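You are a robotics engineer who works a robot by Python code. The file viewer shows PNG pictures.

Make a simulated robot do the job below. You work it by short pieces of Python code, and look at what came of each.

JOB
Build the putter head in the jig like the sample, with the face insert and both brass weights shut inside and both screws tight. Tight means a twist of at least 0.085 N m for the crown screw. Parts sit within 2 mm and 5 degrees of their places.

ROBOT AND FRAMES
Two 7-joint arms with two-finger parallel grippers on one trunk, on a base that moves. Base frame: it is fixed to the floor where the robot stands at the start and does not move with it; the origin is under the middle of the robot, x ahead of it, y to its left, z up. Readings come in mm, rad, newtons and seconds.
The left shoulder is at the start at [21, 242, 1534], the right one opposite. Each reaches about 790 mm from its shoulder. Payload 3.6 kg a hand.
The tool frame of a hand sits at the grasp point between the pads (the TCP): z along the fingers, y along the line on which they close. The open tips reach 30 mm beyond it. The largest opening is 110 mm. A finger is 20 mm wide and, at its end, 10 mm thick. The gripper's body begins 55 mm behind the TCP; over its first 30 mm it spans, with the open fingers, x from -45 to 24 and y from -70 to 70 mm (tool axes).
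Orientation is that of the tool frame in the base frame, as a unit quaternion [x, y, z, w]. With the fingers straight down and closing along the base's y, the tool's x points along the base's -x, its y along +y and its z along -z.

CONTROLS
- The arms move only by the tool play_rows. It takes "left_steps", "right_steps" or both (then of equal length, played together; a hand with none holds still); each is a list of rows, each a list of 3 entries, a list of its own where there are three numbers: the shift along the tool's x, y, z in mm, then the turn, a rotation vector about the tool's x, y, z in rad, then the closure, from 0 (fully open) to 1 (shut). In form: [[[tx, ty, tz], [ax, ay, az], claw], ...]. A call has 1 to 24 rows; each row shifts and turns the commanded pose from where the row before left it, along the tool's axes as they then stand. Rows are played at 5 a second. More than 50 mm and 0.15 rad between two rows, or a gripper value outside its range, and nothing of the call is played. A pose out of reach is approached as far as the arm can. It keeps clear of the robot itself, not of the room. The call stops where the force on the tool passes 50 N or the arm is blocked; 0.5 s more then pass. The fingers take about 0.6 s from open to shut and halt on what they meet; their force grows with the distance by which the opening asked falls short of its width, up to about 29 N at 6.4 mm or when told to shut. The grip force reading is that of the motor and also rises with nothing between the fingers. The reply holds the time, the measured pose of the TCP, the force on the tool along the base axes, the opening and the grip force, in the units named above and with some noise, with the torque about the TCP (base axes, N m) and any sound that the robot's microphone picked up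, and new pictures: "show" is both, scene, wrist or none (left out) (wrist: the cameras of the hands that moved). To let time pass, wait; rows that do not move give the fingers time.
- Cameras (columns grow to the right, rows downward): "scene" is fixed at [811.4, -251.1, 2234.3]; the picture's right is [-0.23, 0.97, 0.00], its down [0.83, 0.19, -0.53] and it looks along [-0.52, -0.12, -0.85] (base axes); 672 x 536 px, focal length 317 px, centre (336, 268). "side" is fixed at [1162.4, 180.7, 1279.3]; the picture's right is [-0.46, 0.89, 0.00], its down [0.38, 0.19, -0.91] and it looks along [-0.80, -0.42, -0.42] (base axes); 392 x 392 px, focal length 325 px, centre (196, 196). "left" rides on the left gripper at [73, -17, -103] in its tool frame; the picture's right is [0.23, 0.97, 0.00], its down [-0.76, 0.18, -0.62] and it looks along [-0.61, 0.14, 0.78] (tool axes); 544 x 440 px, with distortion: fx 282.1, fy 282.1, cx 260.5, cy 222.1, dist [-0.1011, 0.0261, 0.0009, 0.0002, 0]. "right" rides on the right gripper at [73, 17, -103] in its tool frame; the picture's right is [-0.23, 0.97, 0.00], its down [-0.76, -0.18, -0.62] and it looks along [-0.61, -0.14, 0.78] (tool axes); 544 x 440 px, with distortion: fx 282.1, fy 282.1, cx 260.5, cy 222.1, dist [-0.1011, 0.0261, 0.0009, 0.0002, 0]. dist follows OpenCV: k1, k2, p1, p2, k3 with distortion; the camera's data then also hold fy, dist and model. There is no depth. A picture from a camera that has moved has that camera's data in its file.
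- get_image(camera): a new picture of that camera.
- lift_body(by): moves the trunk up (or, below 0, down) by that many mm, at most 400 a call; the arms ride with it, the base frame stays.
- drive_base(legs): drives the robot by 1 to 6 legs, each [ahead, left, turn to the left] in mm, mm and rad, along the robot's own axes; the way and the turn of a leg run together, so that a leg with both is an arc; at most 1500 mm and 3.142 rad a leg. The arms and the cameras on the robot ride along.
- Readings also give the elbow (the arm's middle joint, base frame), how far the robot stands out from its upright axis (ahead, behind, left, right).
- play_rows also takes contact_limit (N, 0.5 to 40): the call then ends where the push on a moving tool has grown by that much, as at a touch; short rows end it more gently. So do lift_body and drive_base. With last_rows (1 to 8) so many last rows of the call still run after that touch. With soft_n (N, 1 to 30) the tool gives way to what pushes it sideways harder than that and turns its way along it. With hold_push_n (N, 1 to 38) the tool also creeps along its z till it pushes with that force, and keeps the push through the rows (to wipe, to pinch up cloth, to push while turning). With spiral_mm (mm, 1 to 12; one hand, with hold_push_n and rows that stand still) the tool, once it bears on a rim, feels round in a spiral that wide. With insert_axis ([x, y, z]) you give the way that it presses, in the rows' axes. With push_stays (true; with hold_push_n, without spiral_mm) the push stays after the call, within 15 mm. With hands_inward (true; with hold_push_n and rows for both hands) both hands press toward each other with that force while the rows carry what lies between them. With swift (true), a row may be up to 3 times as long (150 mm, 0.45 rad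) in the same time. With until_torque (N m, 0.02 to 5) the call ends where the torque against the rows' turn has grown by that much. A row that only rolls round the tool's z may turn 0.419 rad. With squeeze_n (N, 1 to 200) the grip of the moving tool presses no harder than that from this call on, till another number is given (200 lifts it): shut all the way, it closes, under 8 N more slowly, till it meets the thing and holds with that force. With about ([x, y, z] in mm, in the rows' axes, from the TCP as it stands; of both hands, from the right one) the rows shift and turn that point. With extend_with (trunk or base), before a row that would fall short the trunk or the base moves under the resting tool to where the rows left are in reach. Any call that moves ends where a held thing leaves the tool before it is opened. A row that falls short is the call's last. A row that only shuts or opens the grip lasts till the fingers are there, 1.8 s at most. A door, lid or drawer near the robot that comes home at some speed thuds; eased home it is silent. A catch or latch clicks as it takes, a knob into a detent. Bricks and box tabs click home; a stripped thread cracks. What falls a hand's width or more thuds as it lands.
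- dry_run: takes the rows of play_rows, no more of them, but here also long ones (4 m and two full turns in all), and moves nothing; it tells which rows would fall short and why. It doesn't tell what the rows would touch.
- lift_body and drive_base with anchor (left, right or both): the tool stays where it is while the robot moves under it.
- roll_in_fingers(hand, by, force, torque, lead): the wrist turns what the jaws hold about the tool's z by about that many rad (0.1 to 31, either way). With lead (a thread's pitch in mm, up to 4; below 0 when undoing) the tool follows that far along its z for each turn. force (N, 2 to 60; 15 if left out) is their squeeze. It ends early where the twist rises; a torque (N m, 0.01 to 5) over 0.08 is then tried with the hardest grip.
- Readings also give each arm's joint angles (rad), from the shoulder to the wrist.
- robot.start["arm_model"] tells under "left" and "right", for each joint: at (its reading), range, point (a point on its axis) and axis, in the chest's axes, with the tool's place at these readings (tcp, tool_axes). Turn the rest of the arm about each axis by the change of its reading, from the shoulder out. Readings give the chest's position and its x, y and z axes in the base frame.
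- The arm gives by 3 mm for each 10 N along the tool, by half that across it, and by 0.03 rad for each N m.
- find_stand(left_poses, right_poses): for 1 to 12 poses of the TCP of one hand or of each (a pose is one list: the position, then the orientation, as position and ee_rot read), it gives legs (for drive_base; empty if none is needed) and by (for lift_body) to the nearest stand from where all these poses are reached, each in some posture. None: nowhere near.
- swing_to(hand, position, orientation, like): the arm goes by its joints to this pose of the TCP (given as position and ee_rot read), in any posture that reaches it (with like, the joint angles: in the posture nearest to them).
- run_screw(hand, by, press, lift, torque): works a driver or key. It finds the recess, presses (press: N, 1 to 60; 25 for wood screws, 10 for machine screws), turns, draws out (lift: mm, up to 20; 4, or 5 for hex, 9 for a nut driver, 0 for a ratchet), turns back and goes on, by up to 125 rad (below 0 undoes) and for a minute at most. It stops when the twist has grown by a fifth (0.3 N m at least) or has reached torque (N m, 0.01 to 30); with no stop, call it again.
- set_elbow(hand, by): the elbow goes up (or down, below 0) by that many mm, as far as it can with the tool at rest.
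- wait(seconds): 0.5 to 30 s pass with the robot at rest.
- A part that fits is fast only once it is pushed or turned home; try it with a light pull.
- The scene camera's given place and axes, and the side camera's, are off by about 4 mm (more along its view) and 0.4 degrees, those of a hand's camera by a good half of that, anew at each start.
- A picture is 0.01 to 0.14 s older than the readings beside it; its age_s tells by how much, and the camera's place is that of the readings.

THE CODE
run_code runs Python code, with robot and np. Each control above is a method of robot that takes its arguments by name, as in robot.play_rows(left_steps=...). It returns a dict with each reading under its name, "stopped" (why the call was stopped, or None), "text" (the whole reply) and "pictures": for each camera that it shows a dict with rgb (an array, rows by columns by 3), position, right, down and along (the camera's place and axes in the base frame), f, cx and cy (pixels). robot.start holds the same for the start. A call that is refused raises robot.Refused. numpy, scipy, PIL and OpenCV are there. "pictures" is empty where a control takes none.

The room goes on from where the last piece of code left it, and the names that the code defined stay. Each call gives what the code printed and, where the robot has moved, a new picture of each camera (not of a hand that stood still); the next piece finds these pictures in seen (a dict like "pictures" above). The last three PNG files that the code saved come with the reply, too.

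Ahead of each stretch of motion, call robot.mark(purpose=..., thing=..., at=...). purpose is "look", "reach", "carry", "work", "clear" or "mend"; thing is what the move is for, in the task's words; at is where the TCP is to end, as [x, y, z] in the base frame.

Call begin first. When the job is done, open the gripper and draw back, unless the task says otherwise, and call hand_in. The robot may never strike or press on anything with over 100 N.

Request:
begin()

```text
The code runs in /workdir/runs/start0.
t: 0.0
left_position: [391.2, 129.8, 1058.9]
left_ee_rot: [0.0, 1.0, 0.0, 0.0]
left_wrist_force: [0.1, -1.2, 0.3]
left_moment: [-0.02, 0.04, 0.0]
left_width: 110.0
left_grasp_force: 0.1
left_joint angles: [0.206, -0.098, -0.25, 1.496, 0.689, -2.126, 0.99]
left_elbow: [110.1, 206.2, 1235.0]
right_position: [385.5, -144.6, 1071.0]
right_ee_rot: [0.0, 1.0, 0.0, 0.0]
right_wrist_force: [0.1, -0.1, 0.2]
right_moment: [0.0, 0.01, 0.01]
right_width: 110.2
right_grasp_force: 0.1
right_joint angles: [1.136, 0.515, -1.868, 1.576, -2.361, 1.285, -2.272]
right_elbow: [276.2, -368.5, 1403.5]
trunk travel left (down, up): [-647.0, 116.0]
robot x, y, heading: [1.7, 1.0, 0.0]
stands out: [450.0, 270.0, 300.0, 444.0]
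chest position: [1.4, 0.8, 1533.2]
chest axes: [[1.0, 0.0, -0.0035], [0.0, 1.0, 0.0001], [0.0035, -0.0001, 1.0]]
at 0 s; pictures: scene, right, left, side
```

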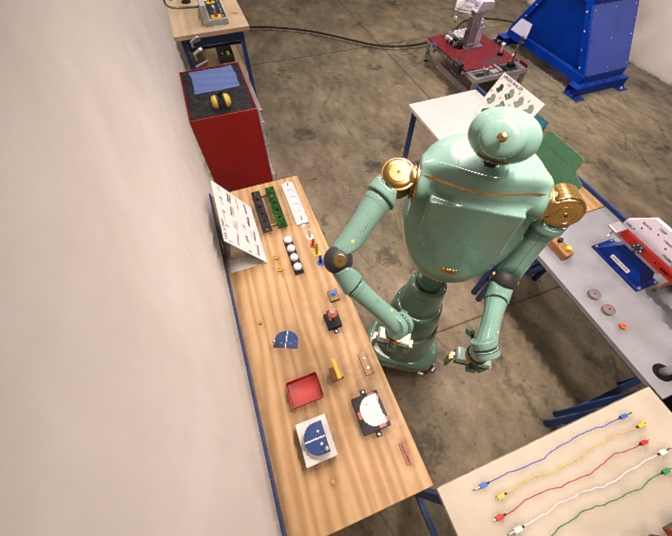

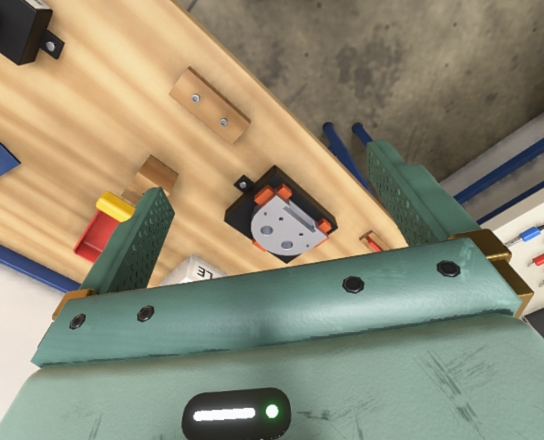

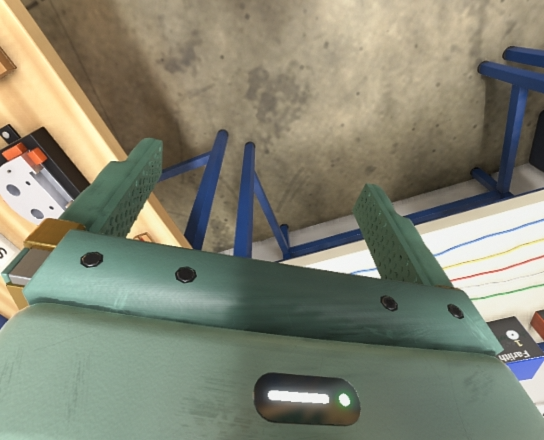

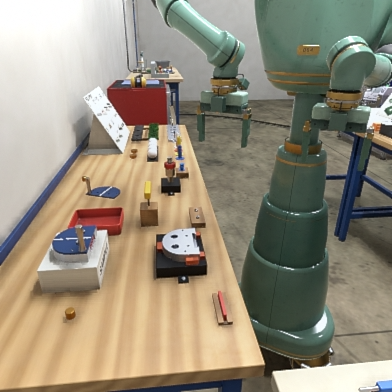

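```python
import numpy as np, cv2, os
from PIL import Image
print(os.getcwd(), os.listdir('.'))
print(robot.start.keys())
P=robot.start['pictures']
for k,v in P.items():
    print(k,{a:(b if a!='rgb' else b.shape) for a,b in v.items()})
print(robot.start['arm_model'])
def crop(img,x0,y0,x1,y1,s,name):
    c=img[y0:y1,x0:x1]
    c=cv2.resize(c,None,fx=s,fy=s,interpolation=cv2.INTER_CUBIC)
    Image.fromarray(c).save(name)
crop(P['scene']['rgb'],240,270,440,510,5,'a.png')
crop(P['side']['rgb'],20,150,260,340,5,'b.png')
crop(P['right']['rgb'],0,0,420,300,3,'c.png')
```

```text
/workdir/runs/start0 ['now.json', '.link', '.new', '.mark', '.shown', 'printed.txt', 'pics']
dict_keys(['stopped', 'text', 't', 'left_position', 'left_ee_rot', 'left_wrist_force', 'left_moment', 'left_width', 'left_grasp_force', 'left_joint angles', 'left_elbow', 'right_position', 'right_ee_rot', 'right_wrist_force', 'right_moment', 'right_width', 'right_grasp_force', 'right_joint angles', 'right_elbow', 'trunk travel left (down, up)', 'robot x, y, heading', 'stands out', 'chest position', 'chest axes', 'pictures', 'arm_model'])
scene {'position': array([ 811.4, -251.1, 2234.3]), 'right': array([-0.2267,  0.974 ,  0.    ]), 'down': array([ 0.8253,  0.1921, -0.531 ]), 'along': array([-0.5171, -0.1204, -0.8474]), 'f': 317.4, 'cx': 336.0, 'cy': 268.0, 'age_s': 0.093, 'rgb': (536, 672, 3)}
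right {'position': array([ 312.9, -127.7, 1171.6]), 'right': array([0.2277, 0.9738, 0.    ]), 'down': array([ 0.7616, -0.1782,  0.623 ]), 'along': array([ 0.6067, -0.1418, -0.7822]), 'f': 282.1, 'cx': 260.5, 'cy': 222.1, 'fy': 282.1, 'dist': array([-0.1011,  0.0261,  0.0009,  0.0002,  0.    ]), 'model': 'radial', 'age_s': 0.08, 'rgb': (440, 544, 3)}
left {'position': array([ 319.2,  111.9, 1161.3]), 'right': array([-2.284e-01,  9.735e-01, -6.000e-04]), 'down': array([0.7617, 0.1791, 0.6227]), 'along': array([ 0.6064,  0.1418, -0.7824]), 'f': 282.1, 'cx': 260.5, 'cy': 222.1, 'fy': 282.1, 'dist': array([-0.1011,  0.0261,  0.0009,  0.0002,  0.    ]), 'model': 'radial', 'age_s': 0.099, 'rgb': (440, 544, 3)}
side {'position': array([1162.4,  180.7, 1279.3]), 'right': array([-0.4594,  0.8882,  0.    ]), 'down': array([ 0.3761,  0.1945, -0.9059]), 'along': array([-0.8047, -0.4162, -0.4234]), 'f': 325.4, 'cx': 196.0, 'cy': 196.0, 'age_s': 0.092, 'rgb': (392, 392, 3)}
{'left': {'at': [0.20577, -0.09739, -0.24958, 1.49592, 0.68923, -2.12599, 0.99013], 'range': [[-1.15192, 2.96706], [-0.40143, 2.56563], [-2.56563, 2.56563], [0.03491, 2.51327], [-2.86234, 2.86234], [-2.86234, 2.86234], [-3.00197, 3.00197]], 'point': [[19.5, 173.8, 0.2], [19.5, 241.8, 0.2], [38.5, 232.7, -90.9], [110.5, 204.3, -297.2], [202.5, 178.8, -312.4], [389.8, 129.3, -283.3], [390.0, 129.3, -338.3]], 'axis': [[0.0, -1.0, 0.0001], [0.9788, 0.0, 0.2047], [-0.2038, 0.0972, 0.9742], [-0.261, -0.9644, 0.0416], [-0.9562, 0.2524, -0.1484], [-0.7257, -0.4751, 0.4977], [-0.0035, 0.0, 1.0]], 'slides': [False, False, False, False, False, False, False], 'tcp': [390.4, 129.3, -473.3], 'tool_axes': [[-1.0, -0.0001, -0.0035], [-0.0001, 1.0, 0.0], [0.0035, 0.0, -1.0]]}, 'right': {'at': [1.13673, 0.51417, -1.8668, 1.57621, -2.36073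, 1.28526, -2.27224], 'range': [[-1.15192, 2.96706], [-0.40143, 2.56563], [-2.56563, 2.56563], [0.03491, 2.51327], [-2.86234, 2.86234], [-2.86234, 2.86234], [-3.00197, 3.00197]], 'point': [[19.5, -173.6, 0.3], [19.5, -241.6, 0.3], [93.4, -287.7, -34.0], [274.8, -370.8, -127.4], [325.6, -308.0, -180.6], [384.3, -144.4, -270.7], [384.5, -144.4, -325.7]], 'axis': [[0.0, -1.0, 0.0001], [-0.4203, -0.0001, -0.9074], [0.7901, -0.4919, -0.3659], [0.5322, 0.254, 0.8076], [0.3, 0.8354, -0.4605], [-0.6598, 0.5587, -0.5025], [0.0034, -0.0002, -1.0]], 'slides': [False, False, False, False, False, False, False], 'tcp': [385.0, -144.4, -460.7], 'tool_axes': [[-1.0, -0.0001, -0.0034], [-0.0001, 1.0, -0.0002], [0.0034, -0.0002, -1.0]]}}
at 0 s; pictures: a.png, b.png, c.png
```

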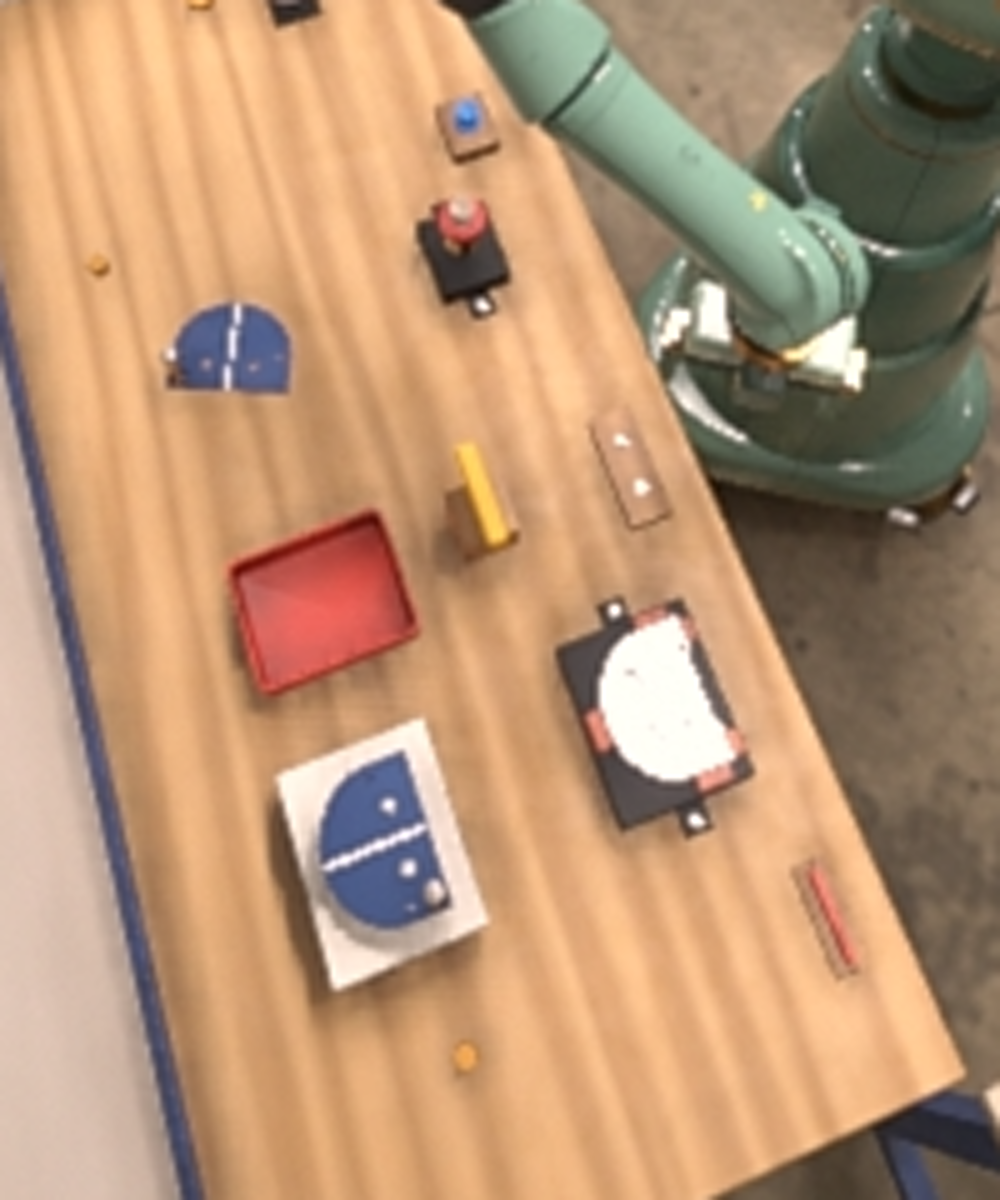

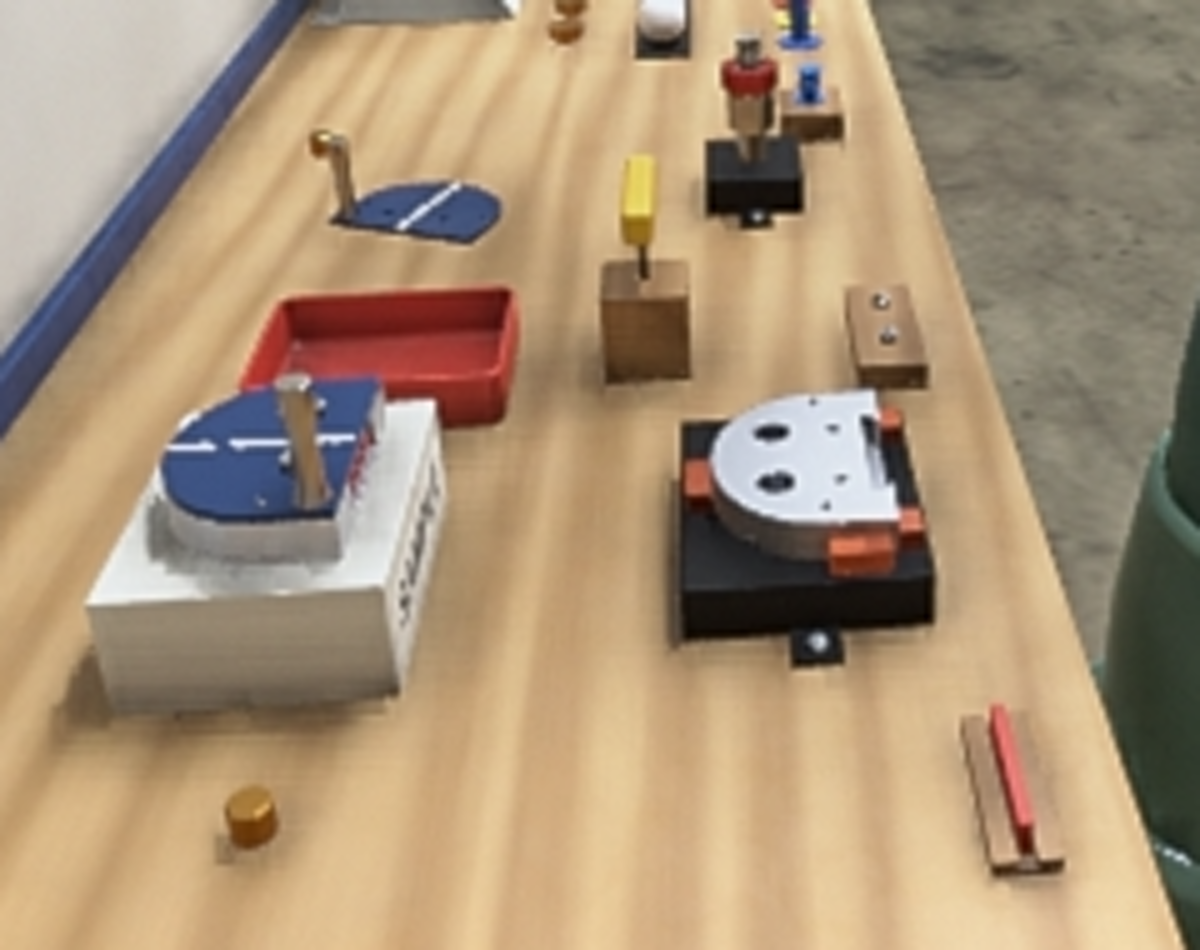

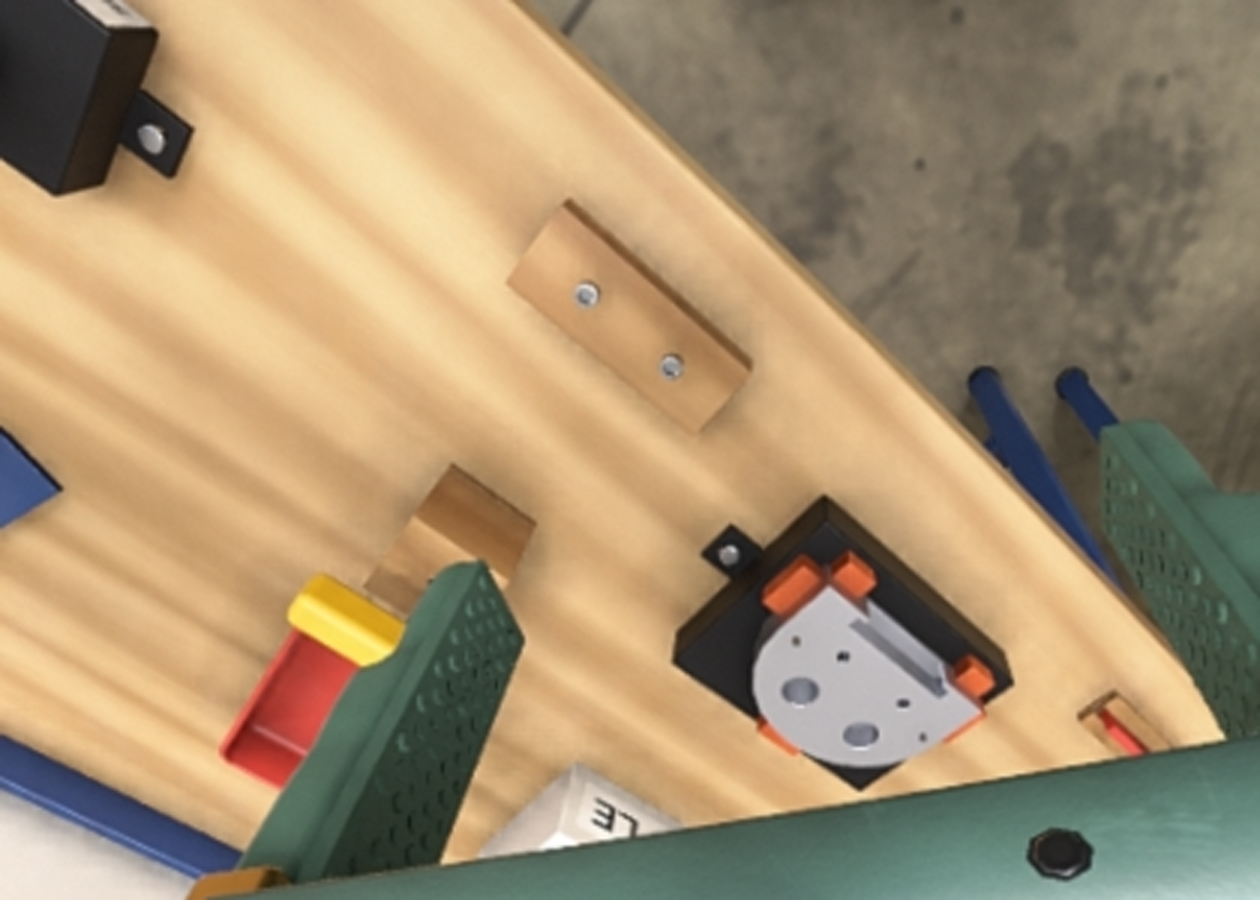

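```python
def avg(cam,n=8):
    ims=[];
    for i in range(n):
        r=robot.get_image(camera=cam)
        p=r['pictures'][cam]
        ims.append(p['rgb'].astype(np.float32))
    p=dict(p); p['rgb']=np.clip(np.mean(ims,0)+.5,0,255).astype(np.uint8)
    p['rgbf']=np.mean(ims,0)
    return p
S0=avg('scene'); D0=avg('side'); R0=avg('right'); L0=avg('left')
r=robot.get_image(camera='side'); print(r['text'])
crop(S0['rgb'],200,170,360,350,6,'a.png')
crop(D0['rgb'],70,70,220,210,8,'b.png')
crop(L0['rgb'],0,100,170,280,6,'c.png')
```

```text
taken
at 0 s; pictures: a.png, b.png, c.png
```

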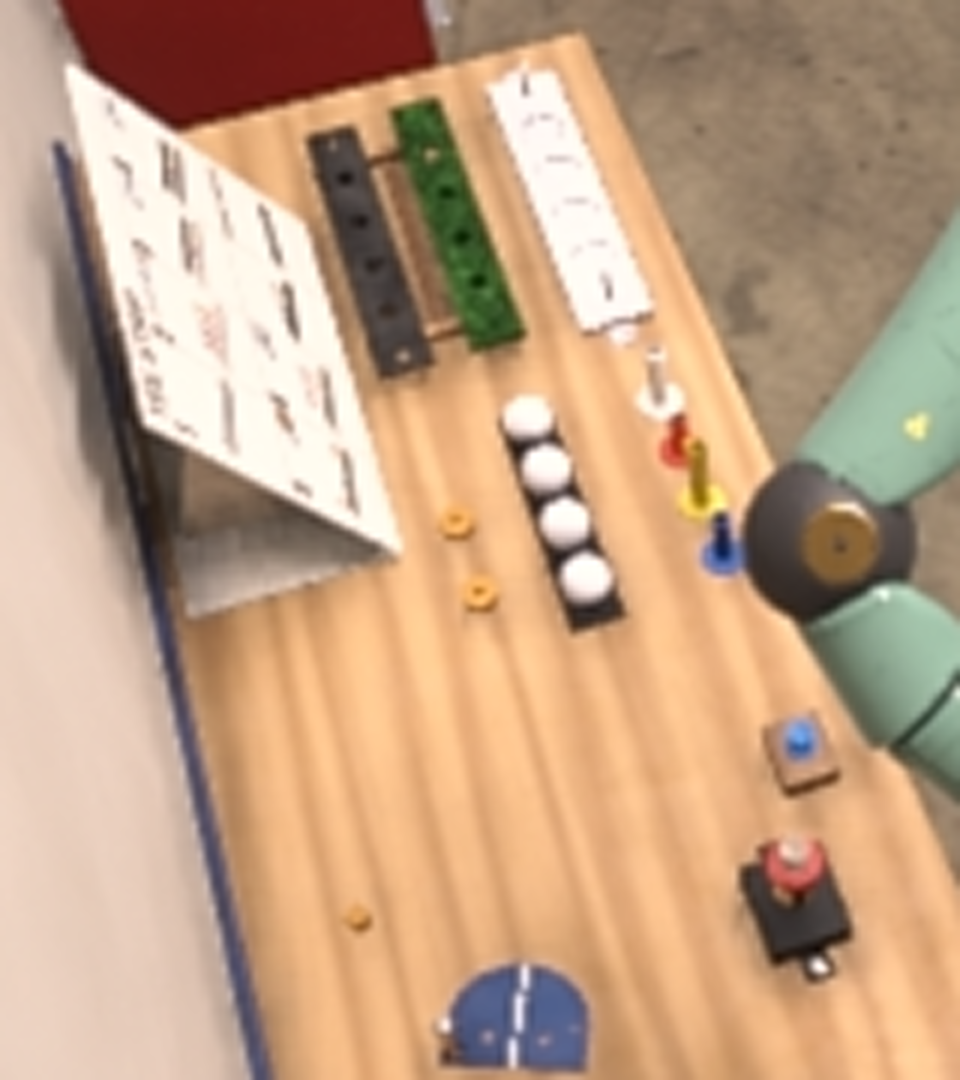

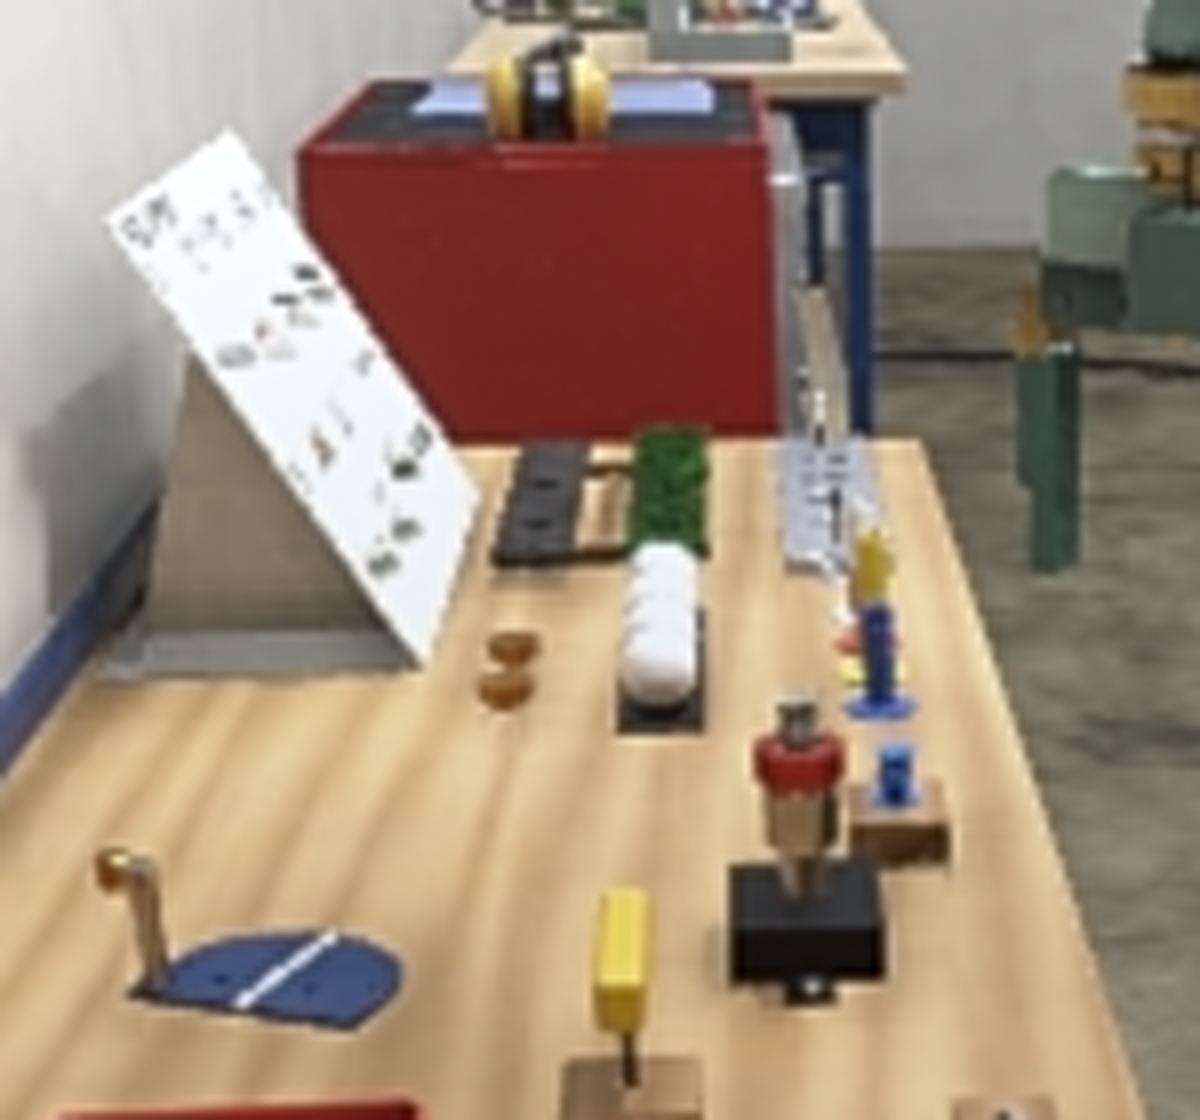

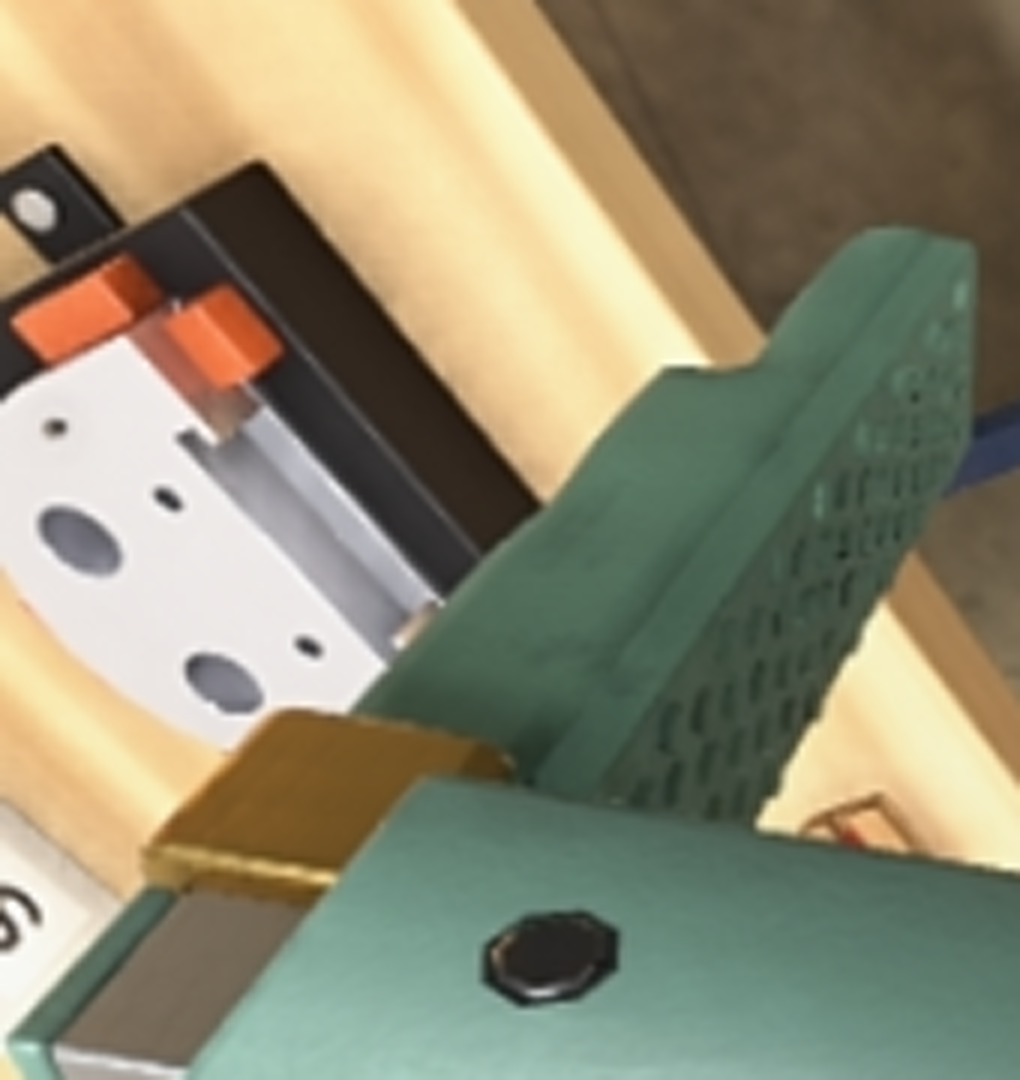

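```python
from scipy.spatial.transform import Rotation as Rot
def ray(p,u,v):
    if 'dist' in p:
        K=np.array([[p['f'],0,p['cx']],[0,p['fy'],p['cy']],[0,0,1]])
        xy=cv2.undistortPointsIter(np.array([[[u,v]]],float),K,np.array(p['dist']),None,None,(3,100,1e-10))[0,0]
    else:
        xy=np.array([(u-p['cx'])/p['f'],(v-p['cy'])/p['f']])
    d=xy[0]*p['right']+xy[1]*p['down']+p['along']
    return np.array(p['position']),d/np.linalg.norm(d)
def proj(p,X):
    X=np.atleast_2d(X)-p['position']
    A=np.linalg.inv(np.array([p['right'],p['down'],p['along']]).T)
    c=X@A.T
    x=c[:,0]/c[:,2];y=c[:,1]/c[:,2]
    if 'dist' in p:
        k1,k2,p1,p2,k3=p['dist'];r2=x*x+y*y;g=1+k1*r2+k2*r2**2+k3*r2**3
        x,y=x*g+2*p1*x*y+p2*(r2+2*x*x),y*g+p1*(r2+2*y*y)+2*p2*x*y
    return np.c_[p['cx']+p['f']*x,p['cy']+p.get('fy',p['f'])*y]
def onz(p,u,v,z):
    o,d=ray(p,u,v);return o+d*(z-o[2])/d[2]
def tri(*obs):
    A=np.zeros((3,3));b=np.zeros(3);rs=[]
    for p,u,v in obs:
        o,d=ray(p,u,v);M=np.eye(3)-np.outer(d,d);A+=M;b+=M@o;rs.append((o,M))
    X=np.linalg.solve(A,b)
    return X,[round(float(np.linalg.norm(M@(X-o))),2) for o,M in rs]
np.set_printoptions(precision=2,suppress=True,linewidth=150)
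def zoom(img,x0,y0,x1,y1,s,name,step=10,pts=None):
    c=img[y0:y1,x0:x1]
    c=cv2.resize(c,None,fx=s,fy=s,interpolation=cv2.INTER_CUBIC).copy()
    for x in range((x0//step+1)*step,x1,step):
        X=int((x-x0+.5)*s);cv2.line(c,(X,0),(X,8),(255,0,255),1);cv2.putText(c,str(x),(X-12,20),0,.4,(255,0,255),1)
    for y in range((y0//step+1)*step,y1,step):
        Y=int((y-y0+.5)*s);cv2.line(c,(0,Y),(8,Y),(255,0,255),1);cv2.putText(c,str(y),(10,Y+4),0,.4,(255,0,255),1)
    if pts is not None:
        for u,v in pts:
            cv2.drawMarker(c,(int(round((u-x0+.5)*s-.5)),int(round((v-y0+.5)*s-.5))),(0,255,0),cv2.MARKER_CROSS,7,1)
    Image.fromarray(c).save(name)
zoom(R0['rgb'],220,160,350,270,9,'a.png')
zoom(D0['rgb'],130,170,240,335,7,'b.png')
zoom(D0['rgb'],30,165,130,325,7,'c.png')
```

```text
at 0 s; pictures: a.png, b.png, c.png
```

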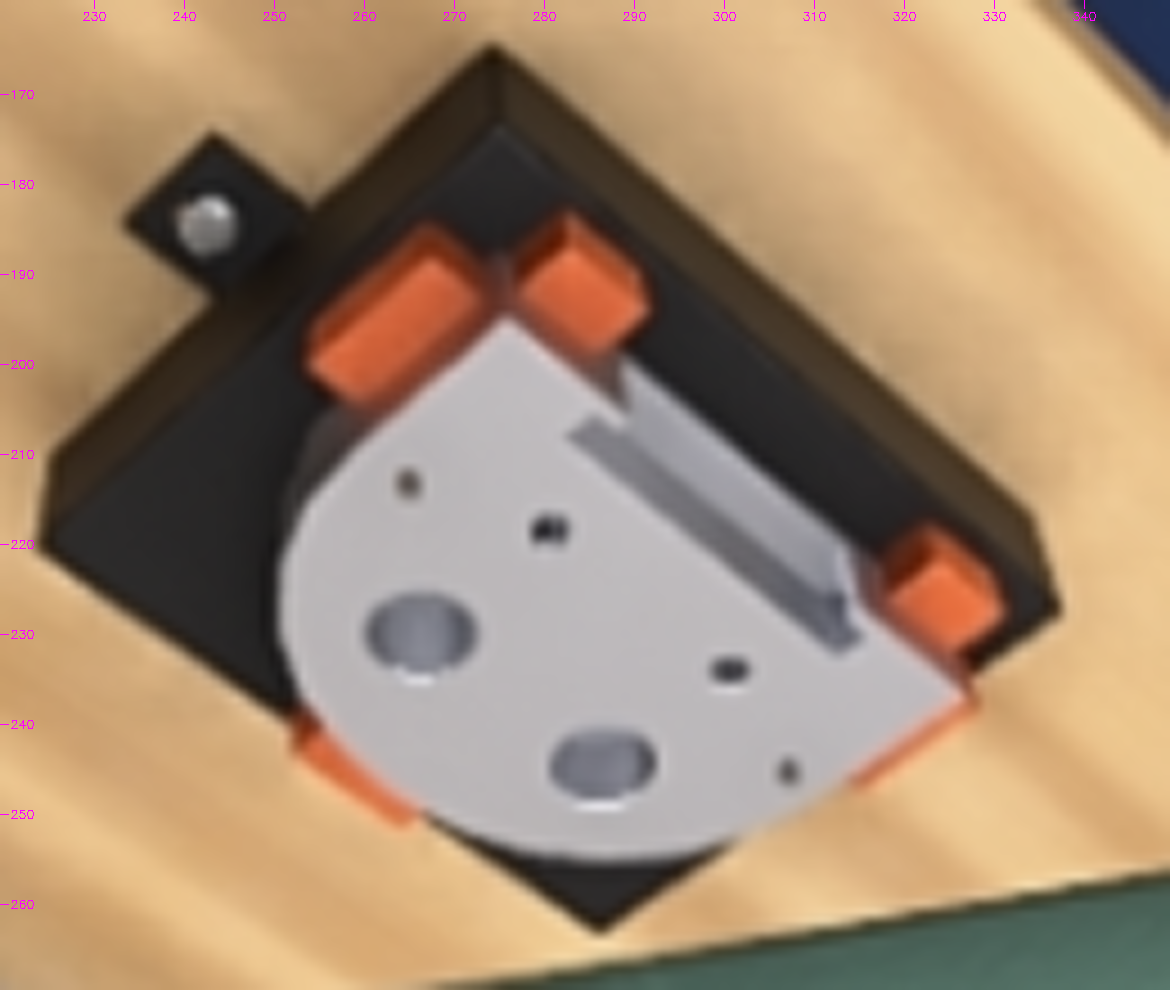

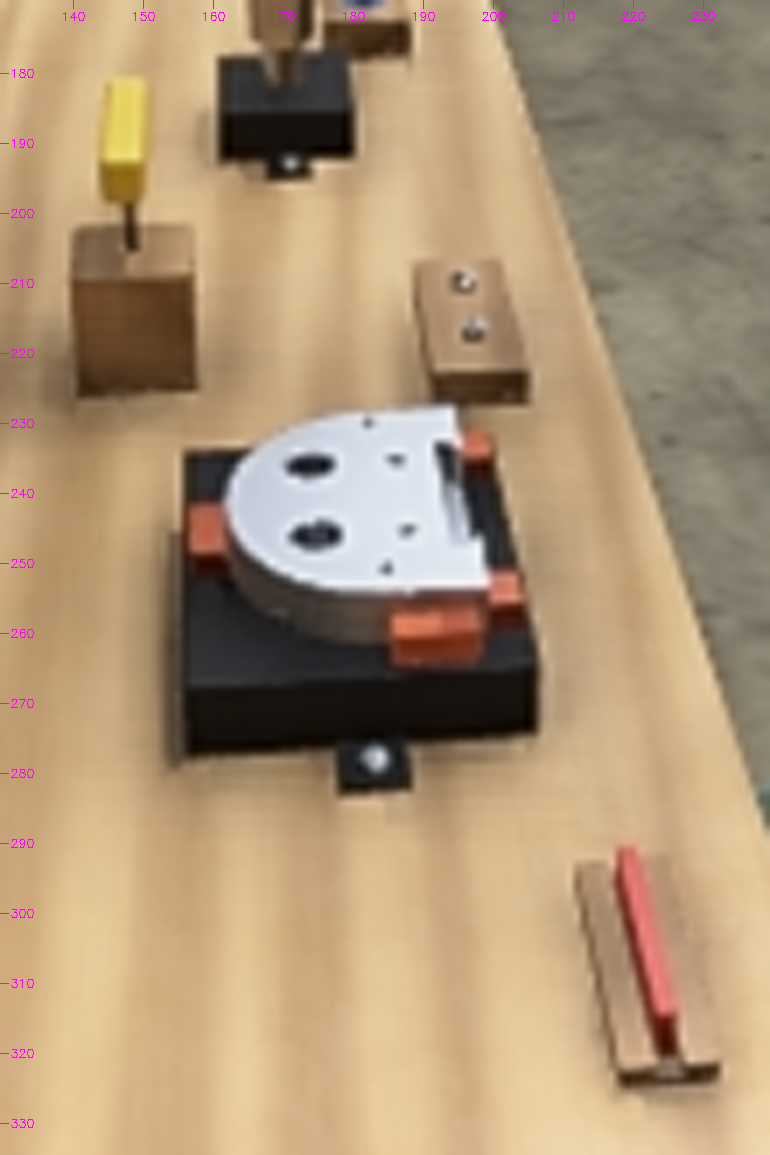

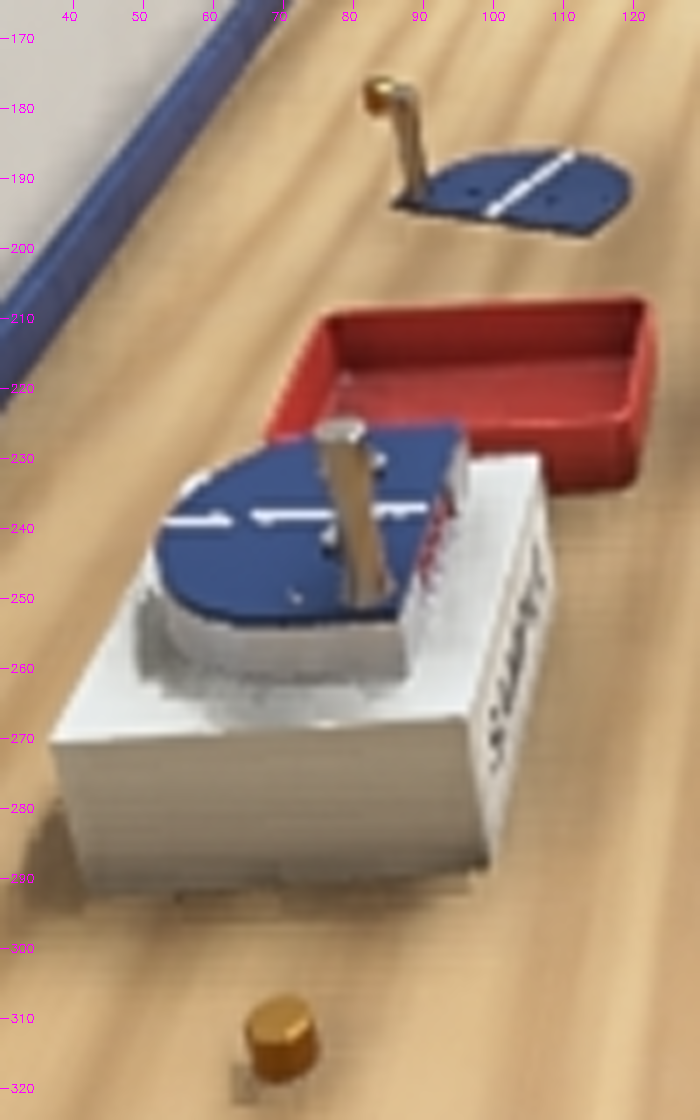

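```python
def Z(x,y,x0,y0,s): return (x0+(x+.5)/s-.5, y0+(y+.5)/s-.5)
r=lambda x,y:(R0,*Z(x,y,220,160,9))
d=lambda x,y:(D0,*Z(x,y,130,170,7))
d2=lambda x,y:(D0,*Z(x,y,30,165,7))
l=lambda x,y:(L0,*Z(x,y,0,100,6))
s=lambda x,y:(S0,*Z(x,y,240,270,5))
r3=lambda x,y:(R0,*Z(x,y,0,0,3))
F={'pocketA':[r(421,632),d(311,464),l(80,541)],
'pocketB':[r(603,764),d(316,535),l(224,682)],
'holeA':[r(549,529),d(396,460),l(167,497)],
'holeB':[r(729,670),d(407,530),l(308,646)],
'pinA':[r(408,484),d(368,422),l(55,427)],
'pinB':[r(789,771),d(386,568)],
'cornerA':[r(506,316),d(457,406),l(128,336)],
'cornerB':[r(970,700),d(489,586)],
'jigbolt':[r(208,226),l(35,208),s(614,610)],
'jigbolt2':[d(376,758),s(695,820)],
'jigcornerlow':[r(493,42),l(262,160)],
'screw1':[r3(587,294),d(463,281),s(622,439)],
'screw2':[r3(672,367),d(474,329),s(642,486)],
'w1':[d2(281,1020),s(465,1056)],
'w2':[d2(379,88),s(98,264)],
'insA':[d(626,848),s(814,868)],
'insB':[d(666,1015),s(851,965)],
'keyA':[d(127,78),s(464,444)],
'keyB':[d(123,160),s(498,543)],
'hoseltop':[d2(402,92),s(170,355)],
'crowncorner':[d2(592,234),s(290,393),r3(62,488)],
'sample hosel':[d2(342,430),s(433,888)],
'sample corner':[d2(462,424),s(405,751)],
'sample corner2':[d2(401,615),s(452,905)],
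'tablecorner':[(D0,263.5,362),s(963,1070)],
}
for k,v in F.items():
    print(k,*tri(*v))
    if len(v)==3 and v[2][0] is L0: print('    RL',*tri(v[0],v[2]))
```

```text
pocketA [ 580.77 -180.05  850.4 ] [2.17, 1.9, 2.88]
    RL [ 584.95 -181.86  844.87] [1.66, 1.66]
pocketB [ 617.48 -155.92  849.92] [1.99, 2.06, 2.77]
    RL [ 621.92 -157.15  844.67] [1.46, 1.46]
holeA [ 564.08 -155.34  850.09] [1.85, 1.68, 2.6]
    RL [ 567.78 -156.74  844.94] [1.34, 1.34]
holeB [ 600.7  -131.09  850.  ] [2.03, 1.49, 2.63]
    RL [ 605.11 -132.34  844.73] [1.44, 1.44]
pinA [ 548.95 -175.16  851.93] [1.97, 1.83, 2.79]
    RL [ 552.69 -176.94  846.4 ] [1.46, 1.46]
pinB [ 623.19 -126.2   851.39] [0.93, 0.93]
cornerA [ 522.56 -153.23  850.65] [2.58, 1.73, 3.39]
    RL [ 527.14 -155.65  843.38] [1.74, 1.74]
cornerB [614.87 -93.39 849.97] [0.34, 0.34]
jigbolt [ 521.82 -202.84  805.67] [1.49, 2.55, 1.22]
jigbolt2 [ 662.69 -110.34  808.58] [0.73, 0.73]
jigcornerlow [ 505.23 -151.34  794.95] [1.54, 1.54]
screw1 [ 380.78 -223.72  822.24] [0.37, 0.79, 0.92]
screw2 [ 417.49 -199.39  822.43] [0.16, 0.9, 0.98]
w1 [ 855.48 -252.42  816.75] [1.8, 1.8]
w2 [ 325.56 -739.68  814.37] [0.58, 0.58]
insA [676.65 -16.87 821.02] [0.53, 0.53]
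insB [734.31  18.7  823.37] [0.62, 0.62]
keyA [ 441.96 -352.09  915.29] [0.48, 0.48]
keyB [ 512.64 -305.91  915.41] [1.69, 1.69]
hoseltop [ 409.69 -630.73  862.13] [0.22, 0.22]
crowncorner [ 401.82 -526.46  802.93] [1.17, 1.28, 2.13]
sample hosel [ 761.18 -298.01  942.17] [0.65, 0.65]
sample corner [ 674.28 -343.01  887.19] [1.17, 1.17]
sample corner2 [ 765.58 -283.12  884.5 ] [1.71, 1.71]
tablecorner [781.8  109.89 803.79] [0.56, 0.56]
at 0 s; pictures: none, as the robot has not moved
```

```python
for i in range(4):
    q=robot.get_image(camera='right');p=q['pictures']['right'];print(p['position'],np.round(p['along'],5).tolist(),[k for k in q.keys()] if i==0 else '')
print(open('now.json').read()[:1500]); print(os.listdir('pics')[:10])
print(robot.start['right_ee_rot'],robot.start['left_ee_rot'])
print([m for m in dir(robot) if not m.startswith('_')])
a=np.radians(33.2);U=np.array([np.cos(a),np.sin(a),0]);N=np.array([-np.sin(a),np.cos(a),0]);EZ=np.array([0,0,1.])
un=lambda X:np.array([X@U,X@N,X[2]])
for nm,(x,y) in dict(s1=(568,436),s2=(838,657),s3=(860,637),s4=(590,417),cA=(506,316),cB=(970,700),pA=(421,632),pB=(603,764),pl=(365,632),pr=(477,632),hA=(549,529),hB=(729,670)).items():
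    print(nm,un(onz(*r(x,y),849))) if callable(r) else None
```

```text
[ 312.9 -127.7 1171.6] [0.6067, -0.1418, -0.7822] ['stopped', 'text', 'taken', 'pictures']
[ 312.9 -127.7 1171.6] [0.6067, -0.1418, -0.7822] 
[ 312.9 -127.7 1171.6] [0.6067, -0.1418, -0.7822] 
[ 312.9 -127.7 1171.6] [0.6067, -0.1418, -0.7822] 
{"scene": "pics/001_scene", "right": "pics/001_right", "left": "pics/001_left", "side": "pics/001_side"}
['001_scene.png', '021_right.json', '032_left.json', '001_right.png', '012_side.png', '014_side.png', '011_side.png', '010_side.png', '009_scene.png', '000_scene.png']
[0.0, 1.0, 0.0, 0.0] [0.0, 1.0, 0.0, 0.0]
['Refused', 'start']
s1 [ 374.32 -424.24  849.  ]
s2 [ 440.26 -424.32  849.  ]
s3 [ 439.53 -418.94  849.  ]
s4 [ 374.16 -419.37  849.  ]
cA [ 351.39 -415.32  849.  ]
cB [ 464.22 -414.89  849.  ]
pA [ 385.68 -468.73  849.  ]
pB [ 429.52 -468.33  849.  ]
pl [ 378.95 -475.15  849.  ]
pr [ 392.42 -462.31  849.  ]
hA [ 385.45 -439.05  849.  ]
hB [ 429.11 -438.91  849.  ]
at 0 s; pictures: none, as the robot has not moved
```

```python
from scipy.optimize import least_squares
a=np.radians(33.4);U=np.array([np.cos(a),np.sin(a),0]);N=np.array([-np.sin(a),np.cos(a),0])
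W=lambda u,n,z:u*U+n*N+z*EZ
AM=robot.start['arm_model']
def fk(h,q):
    m=AM[h];R=np.eye(3);t=np.zeros(3);pts=[]
    for i in range(7):
        ax=np.array(m['axis'][i]);ax/=np.linalg.norm(ax);p=np.array(m['point'][i])
        pts.append(R@p+t)
        Ri=Rot.from_rotvec(ax*(q[i]-m['at'][i])).as_matrix()
        t=t+R@(p-Ri@p);R=R@Ri
    return R@np.array(m['tcp'])+t,R@np.array(m['tool_axes']).T,pts
def Rdown(yaw):  # yaw (deg): direction the hand camera looks, 0 = base +x
    return Rot.from_euler('z',yaw,degrees=True).as_matrix()@np.diag([-1.,1,-1])
def quat(R):return Rot.from_matrix(R).as_quat().tolist()
def pose(X,yaw):return list(map(float,X))+quat(Rdown(yaw))
for h in ['left','right']:
    p=np.array(AM[h]['point']);print(np.linalg.norm(p[3]-p[1]),np.linalg.norm(p[5]-p[3]))
    for e in [0.035,0.3,0.6,1.0,1.5,2.0,2.5]:
        q=np.array(AM[h]['at']);q[3]=e;_,_,pt=fk(h,q);print(e,round(np.linalg.norm(pt[5]-pt[1])),end='; ')
    print()
J=[590,-160,885]
print('all L/R',robot.find_stand(left_poses=[pose([705,1,846],-57+90),pose([855,-252,840],-57),pose(J,-57)],right_poses=[pose([325,-740,840],-57),pose([410,-630,860],-57),pose(J,-57),pose([400,-211,850],-57),pose([477,-329,930],-57)]))
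print('L',robot.find_stand(left_poses=[pose([705,1,846],-57+90),pose([855,-252,840],-57),pose(J,-57)]))
print('R A',robot.find_stand(right_poses=[pose([325,-740,840],-57),pose([410,-630,860],-57),pose(J,-57),pose([400,-211,850],-57),pose([477,-329,930],-57)]))
print('R B',robot.find_stand(right_poses=[pose([705,1,846],33),pose([855,-252,840],0),pose(J,33)]))
print('R all',robot.find_stand(right_poses=[pose([705,1,846],33),pose([855,-252,840],0),pose(J,33),pose([325,-740,840],-57),pose([410,-630,860],-57),pose([400,-211,850],33),pose([477,-329,930],33)]))
zoom(D0['rgb'],220,0,392,392,3,'a.png',20)
zoom(S0['rgb'],340,230,672,536,3,'b.png',20)
```

```text
313.26348334908107 289.5284096595704
0.035 601; 0.3 602; 0.6 590; 1.0 555; 1.5 479; 2.0 374; 2.5 246; 
313.33371985791763 289.45137760943544
0.035 601; 0.3 602; 0.6 590; 1.0 555; 1.5 479; 2.0 374; 2.5 246; 
all L/R {'stopped': None, 'text': 'legs: None\nby: None', 'legs': None, 'by': None, 'pictures': {}}
L {'stopped': None, 'text': 'legs: [[225.0, -75.0, 0.0], [0.0, 0.0, -1.047]]\nby: -300.0', 'legs': [[225.0, -75.0, 0.0], [0.0, 0.0, -1.047]], 'by': -300.0, 'pictures': {}}
R A {'stopped': None, 'text': 'legs: [[75.0, -75.0, 0.0]]\nby: -400.0', 'legs': [[75.0, -75.0, 0.0]], 'by': -400.0, 'pictures': {}}
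R B {'stopped': None, 'text': 'legs: [[225.0, 0.0, 0.0]]\nby: -500.0', 'legs': [[225.0, 0.0, 0.0]], 'by': -500.0, 'pictures': {}}
R all {'stopped': None, 'text': 'legs: [[225.0, -75.0, 0.0], [0.0, 0.0, 0.524]]\nby: -200.0', 'legs': [[225.0, -75.0, 0.0], [0.0, 0.0, 0.524]], 'by': -200.0, 'pictures': {}}
at 0 s; pictures: scene, side, a.png, b.png
```

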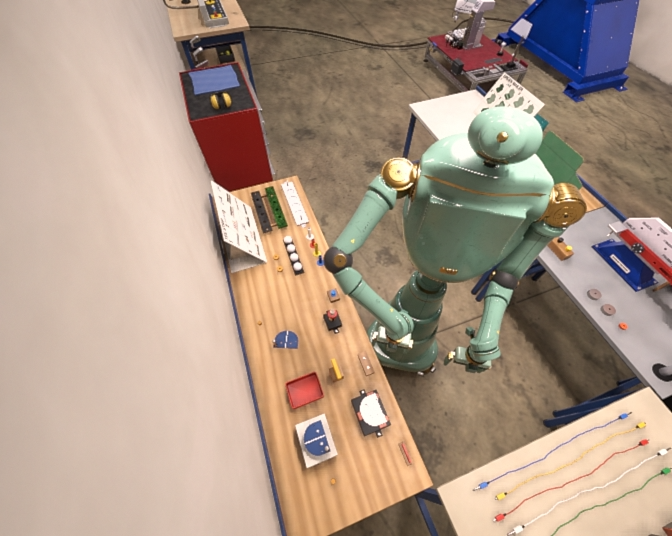

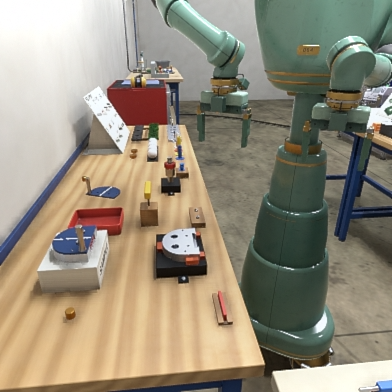

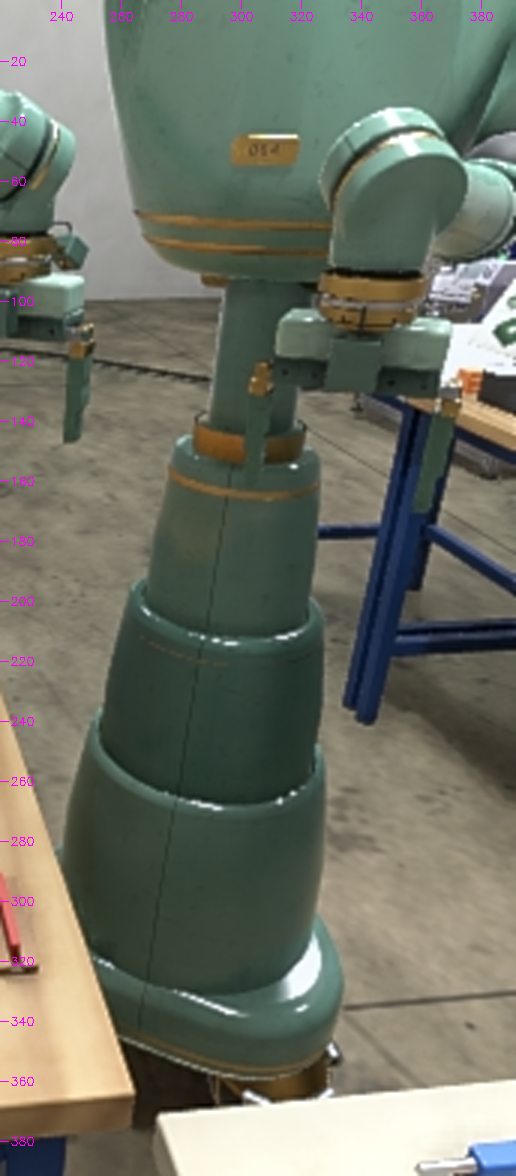

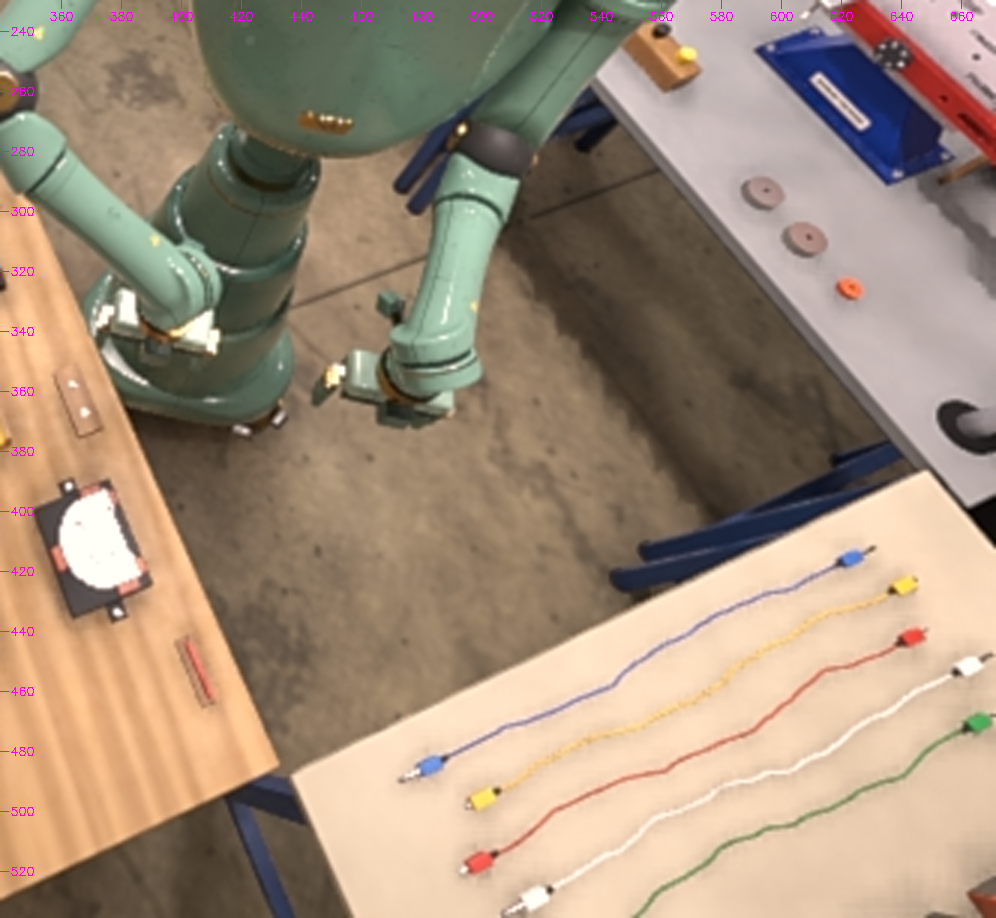

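```python
LOG=[]
def brief(q):
    LOG.append(q)
    R=Rot.from_quat(q['right_ee_rot']).as_matrix()
    yaw=np.degrees(np.arctan2(-R[1,0],-R[0,0]))
    print('t',q['t'],'stop',q['stopped'],'| un',un(np.array(q['right_position'])),'yaw %.2f'%yaw,'tilt(u,n) %.2f %.2f'%tuple(np.degrees(un(R[:,2])[:2])),'F',un(np.array(q['right_wrist_force'])),'M',q['right_moment'],'w',q['right_width'],'g',q['right_grasp_force'])
th=np.radians(22);dd=W(170,-155,0)[:2]
V=np.array([[np.sin(th),-(1-np.cos(th))],[1-np.cos(th),np.sin(th)]])/th
leg=np.linalg.solve(V,dd).tolist()+[th];print(leg)
robot.mark(purpose='reach',thing='face insert',at=[638,-26,1071])
q=robot.drive_base(legs=[leg]);print(q['text']);brief(q)
```

```text
[217.5728486618241, -79.00712765134342, np.float64(0.3839724354387525)]
t: 3.8
left_position: [541.1, 234.0, 1059.5]
left_ee_rot: [-0.195, 0.981, 0.0, 0.0]
left_wrist_force: [0.9, 0.1, 0.2]
left_moment: [-0.03, 0.02, 0.02]
left_width: 110.0
left_grasp_force: 0.1
left_joint angles: [0.227, -0.026, -0.333, 1.497, 0.782, -2.128, 1.072]
left_elbow: [255.0, 217.7, 1233.9]
right_position: [641.8, -20.2, 1070.2]
right_ee_rot: [-0.196, 0.981, 0.0, -0.002]
right_wrist_force: [-0.2, 0.4, -0.1]
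right_moment: [-0.02, -0.05, 0.01]
right_width: 110.2
right_grasp_force: 0.1
right_joint angles: [1.138, 0.515, -1.868, 1.576, -2.36, 1.286, -2.272]
right_elbow: [626.3, -272.1, 1404.1]
trunk travel left (down, up): [-646.0, 117.0]
robot x, y, heading: [228.8, -35.9, 0.39]
stands out: [449.0, 313.0, 297.0, 444.0]
chest position: [232.4, -35.1, 1533.9]
chest axes: [[0.9237, 0.3832, -0.0039], [-0.3832, 0.9237, 0.0004], [0.0038, 0.0011, 1.0]]
t 3.8 stop None | un [ 524.69 -370.16 1070.2 ] yaw 22.60 tilt(u,n) -0.21 0.09 F [ 0.05  0.44 -0.1 ] M [-0.02, -0.05, 0.01] w 110.2 g 0.1
at 4 s; pictures: scene, right, left, side
```

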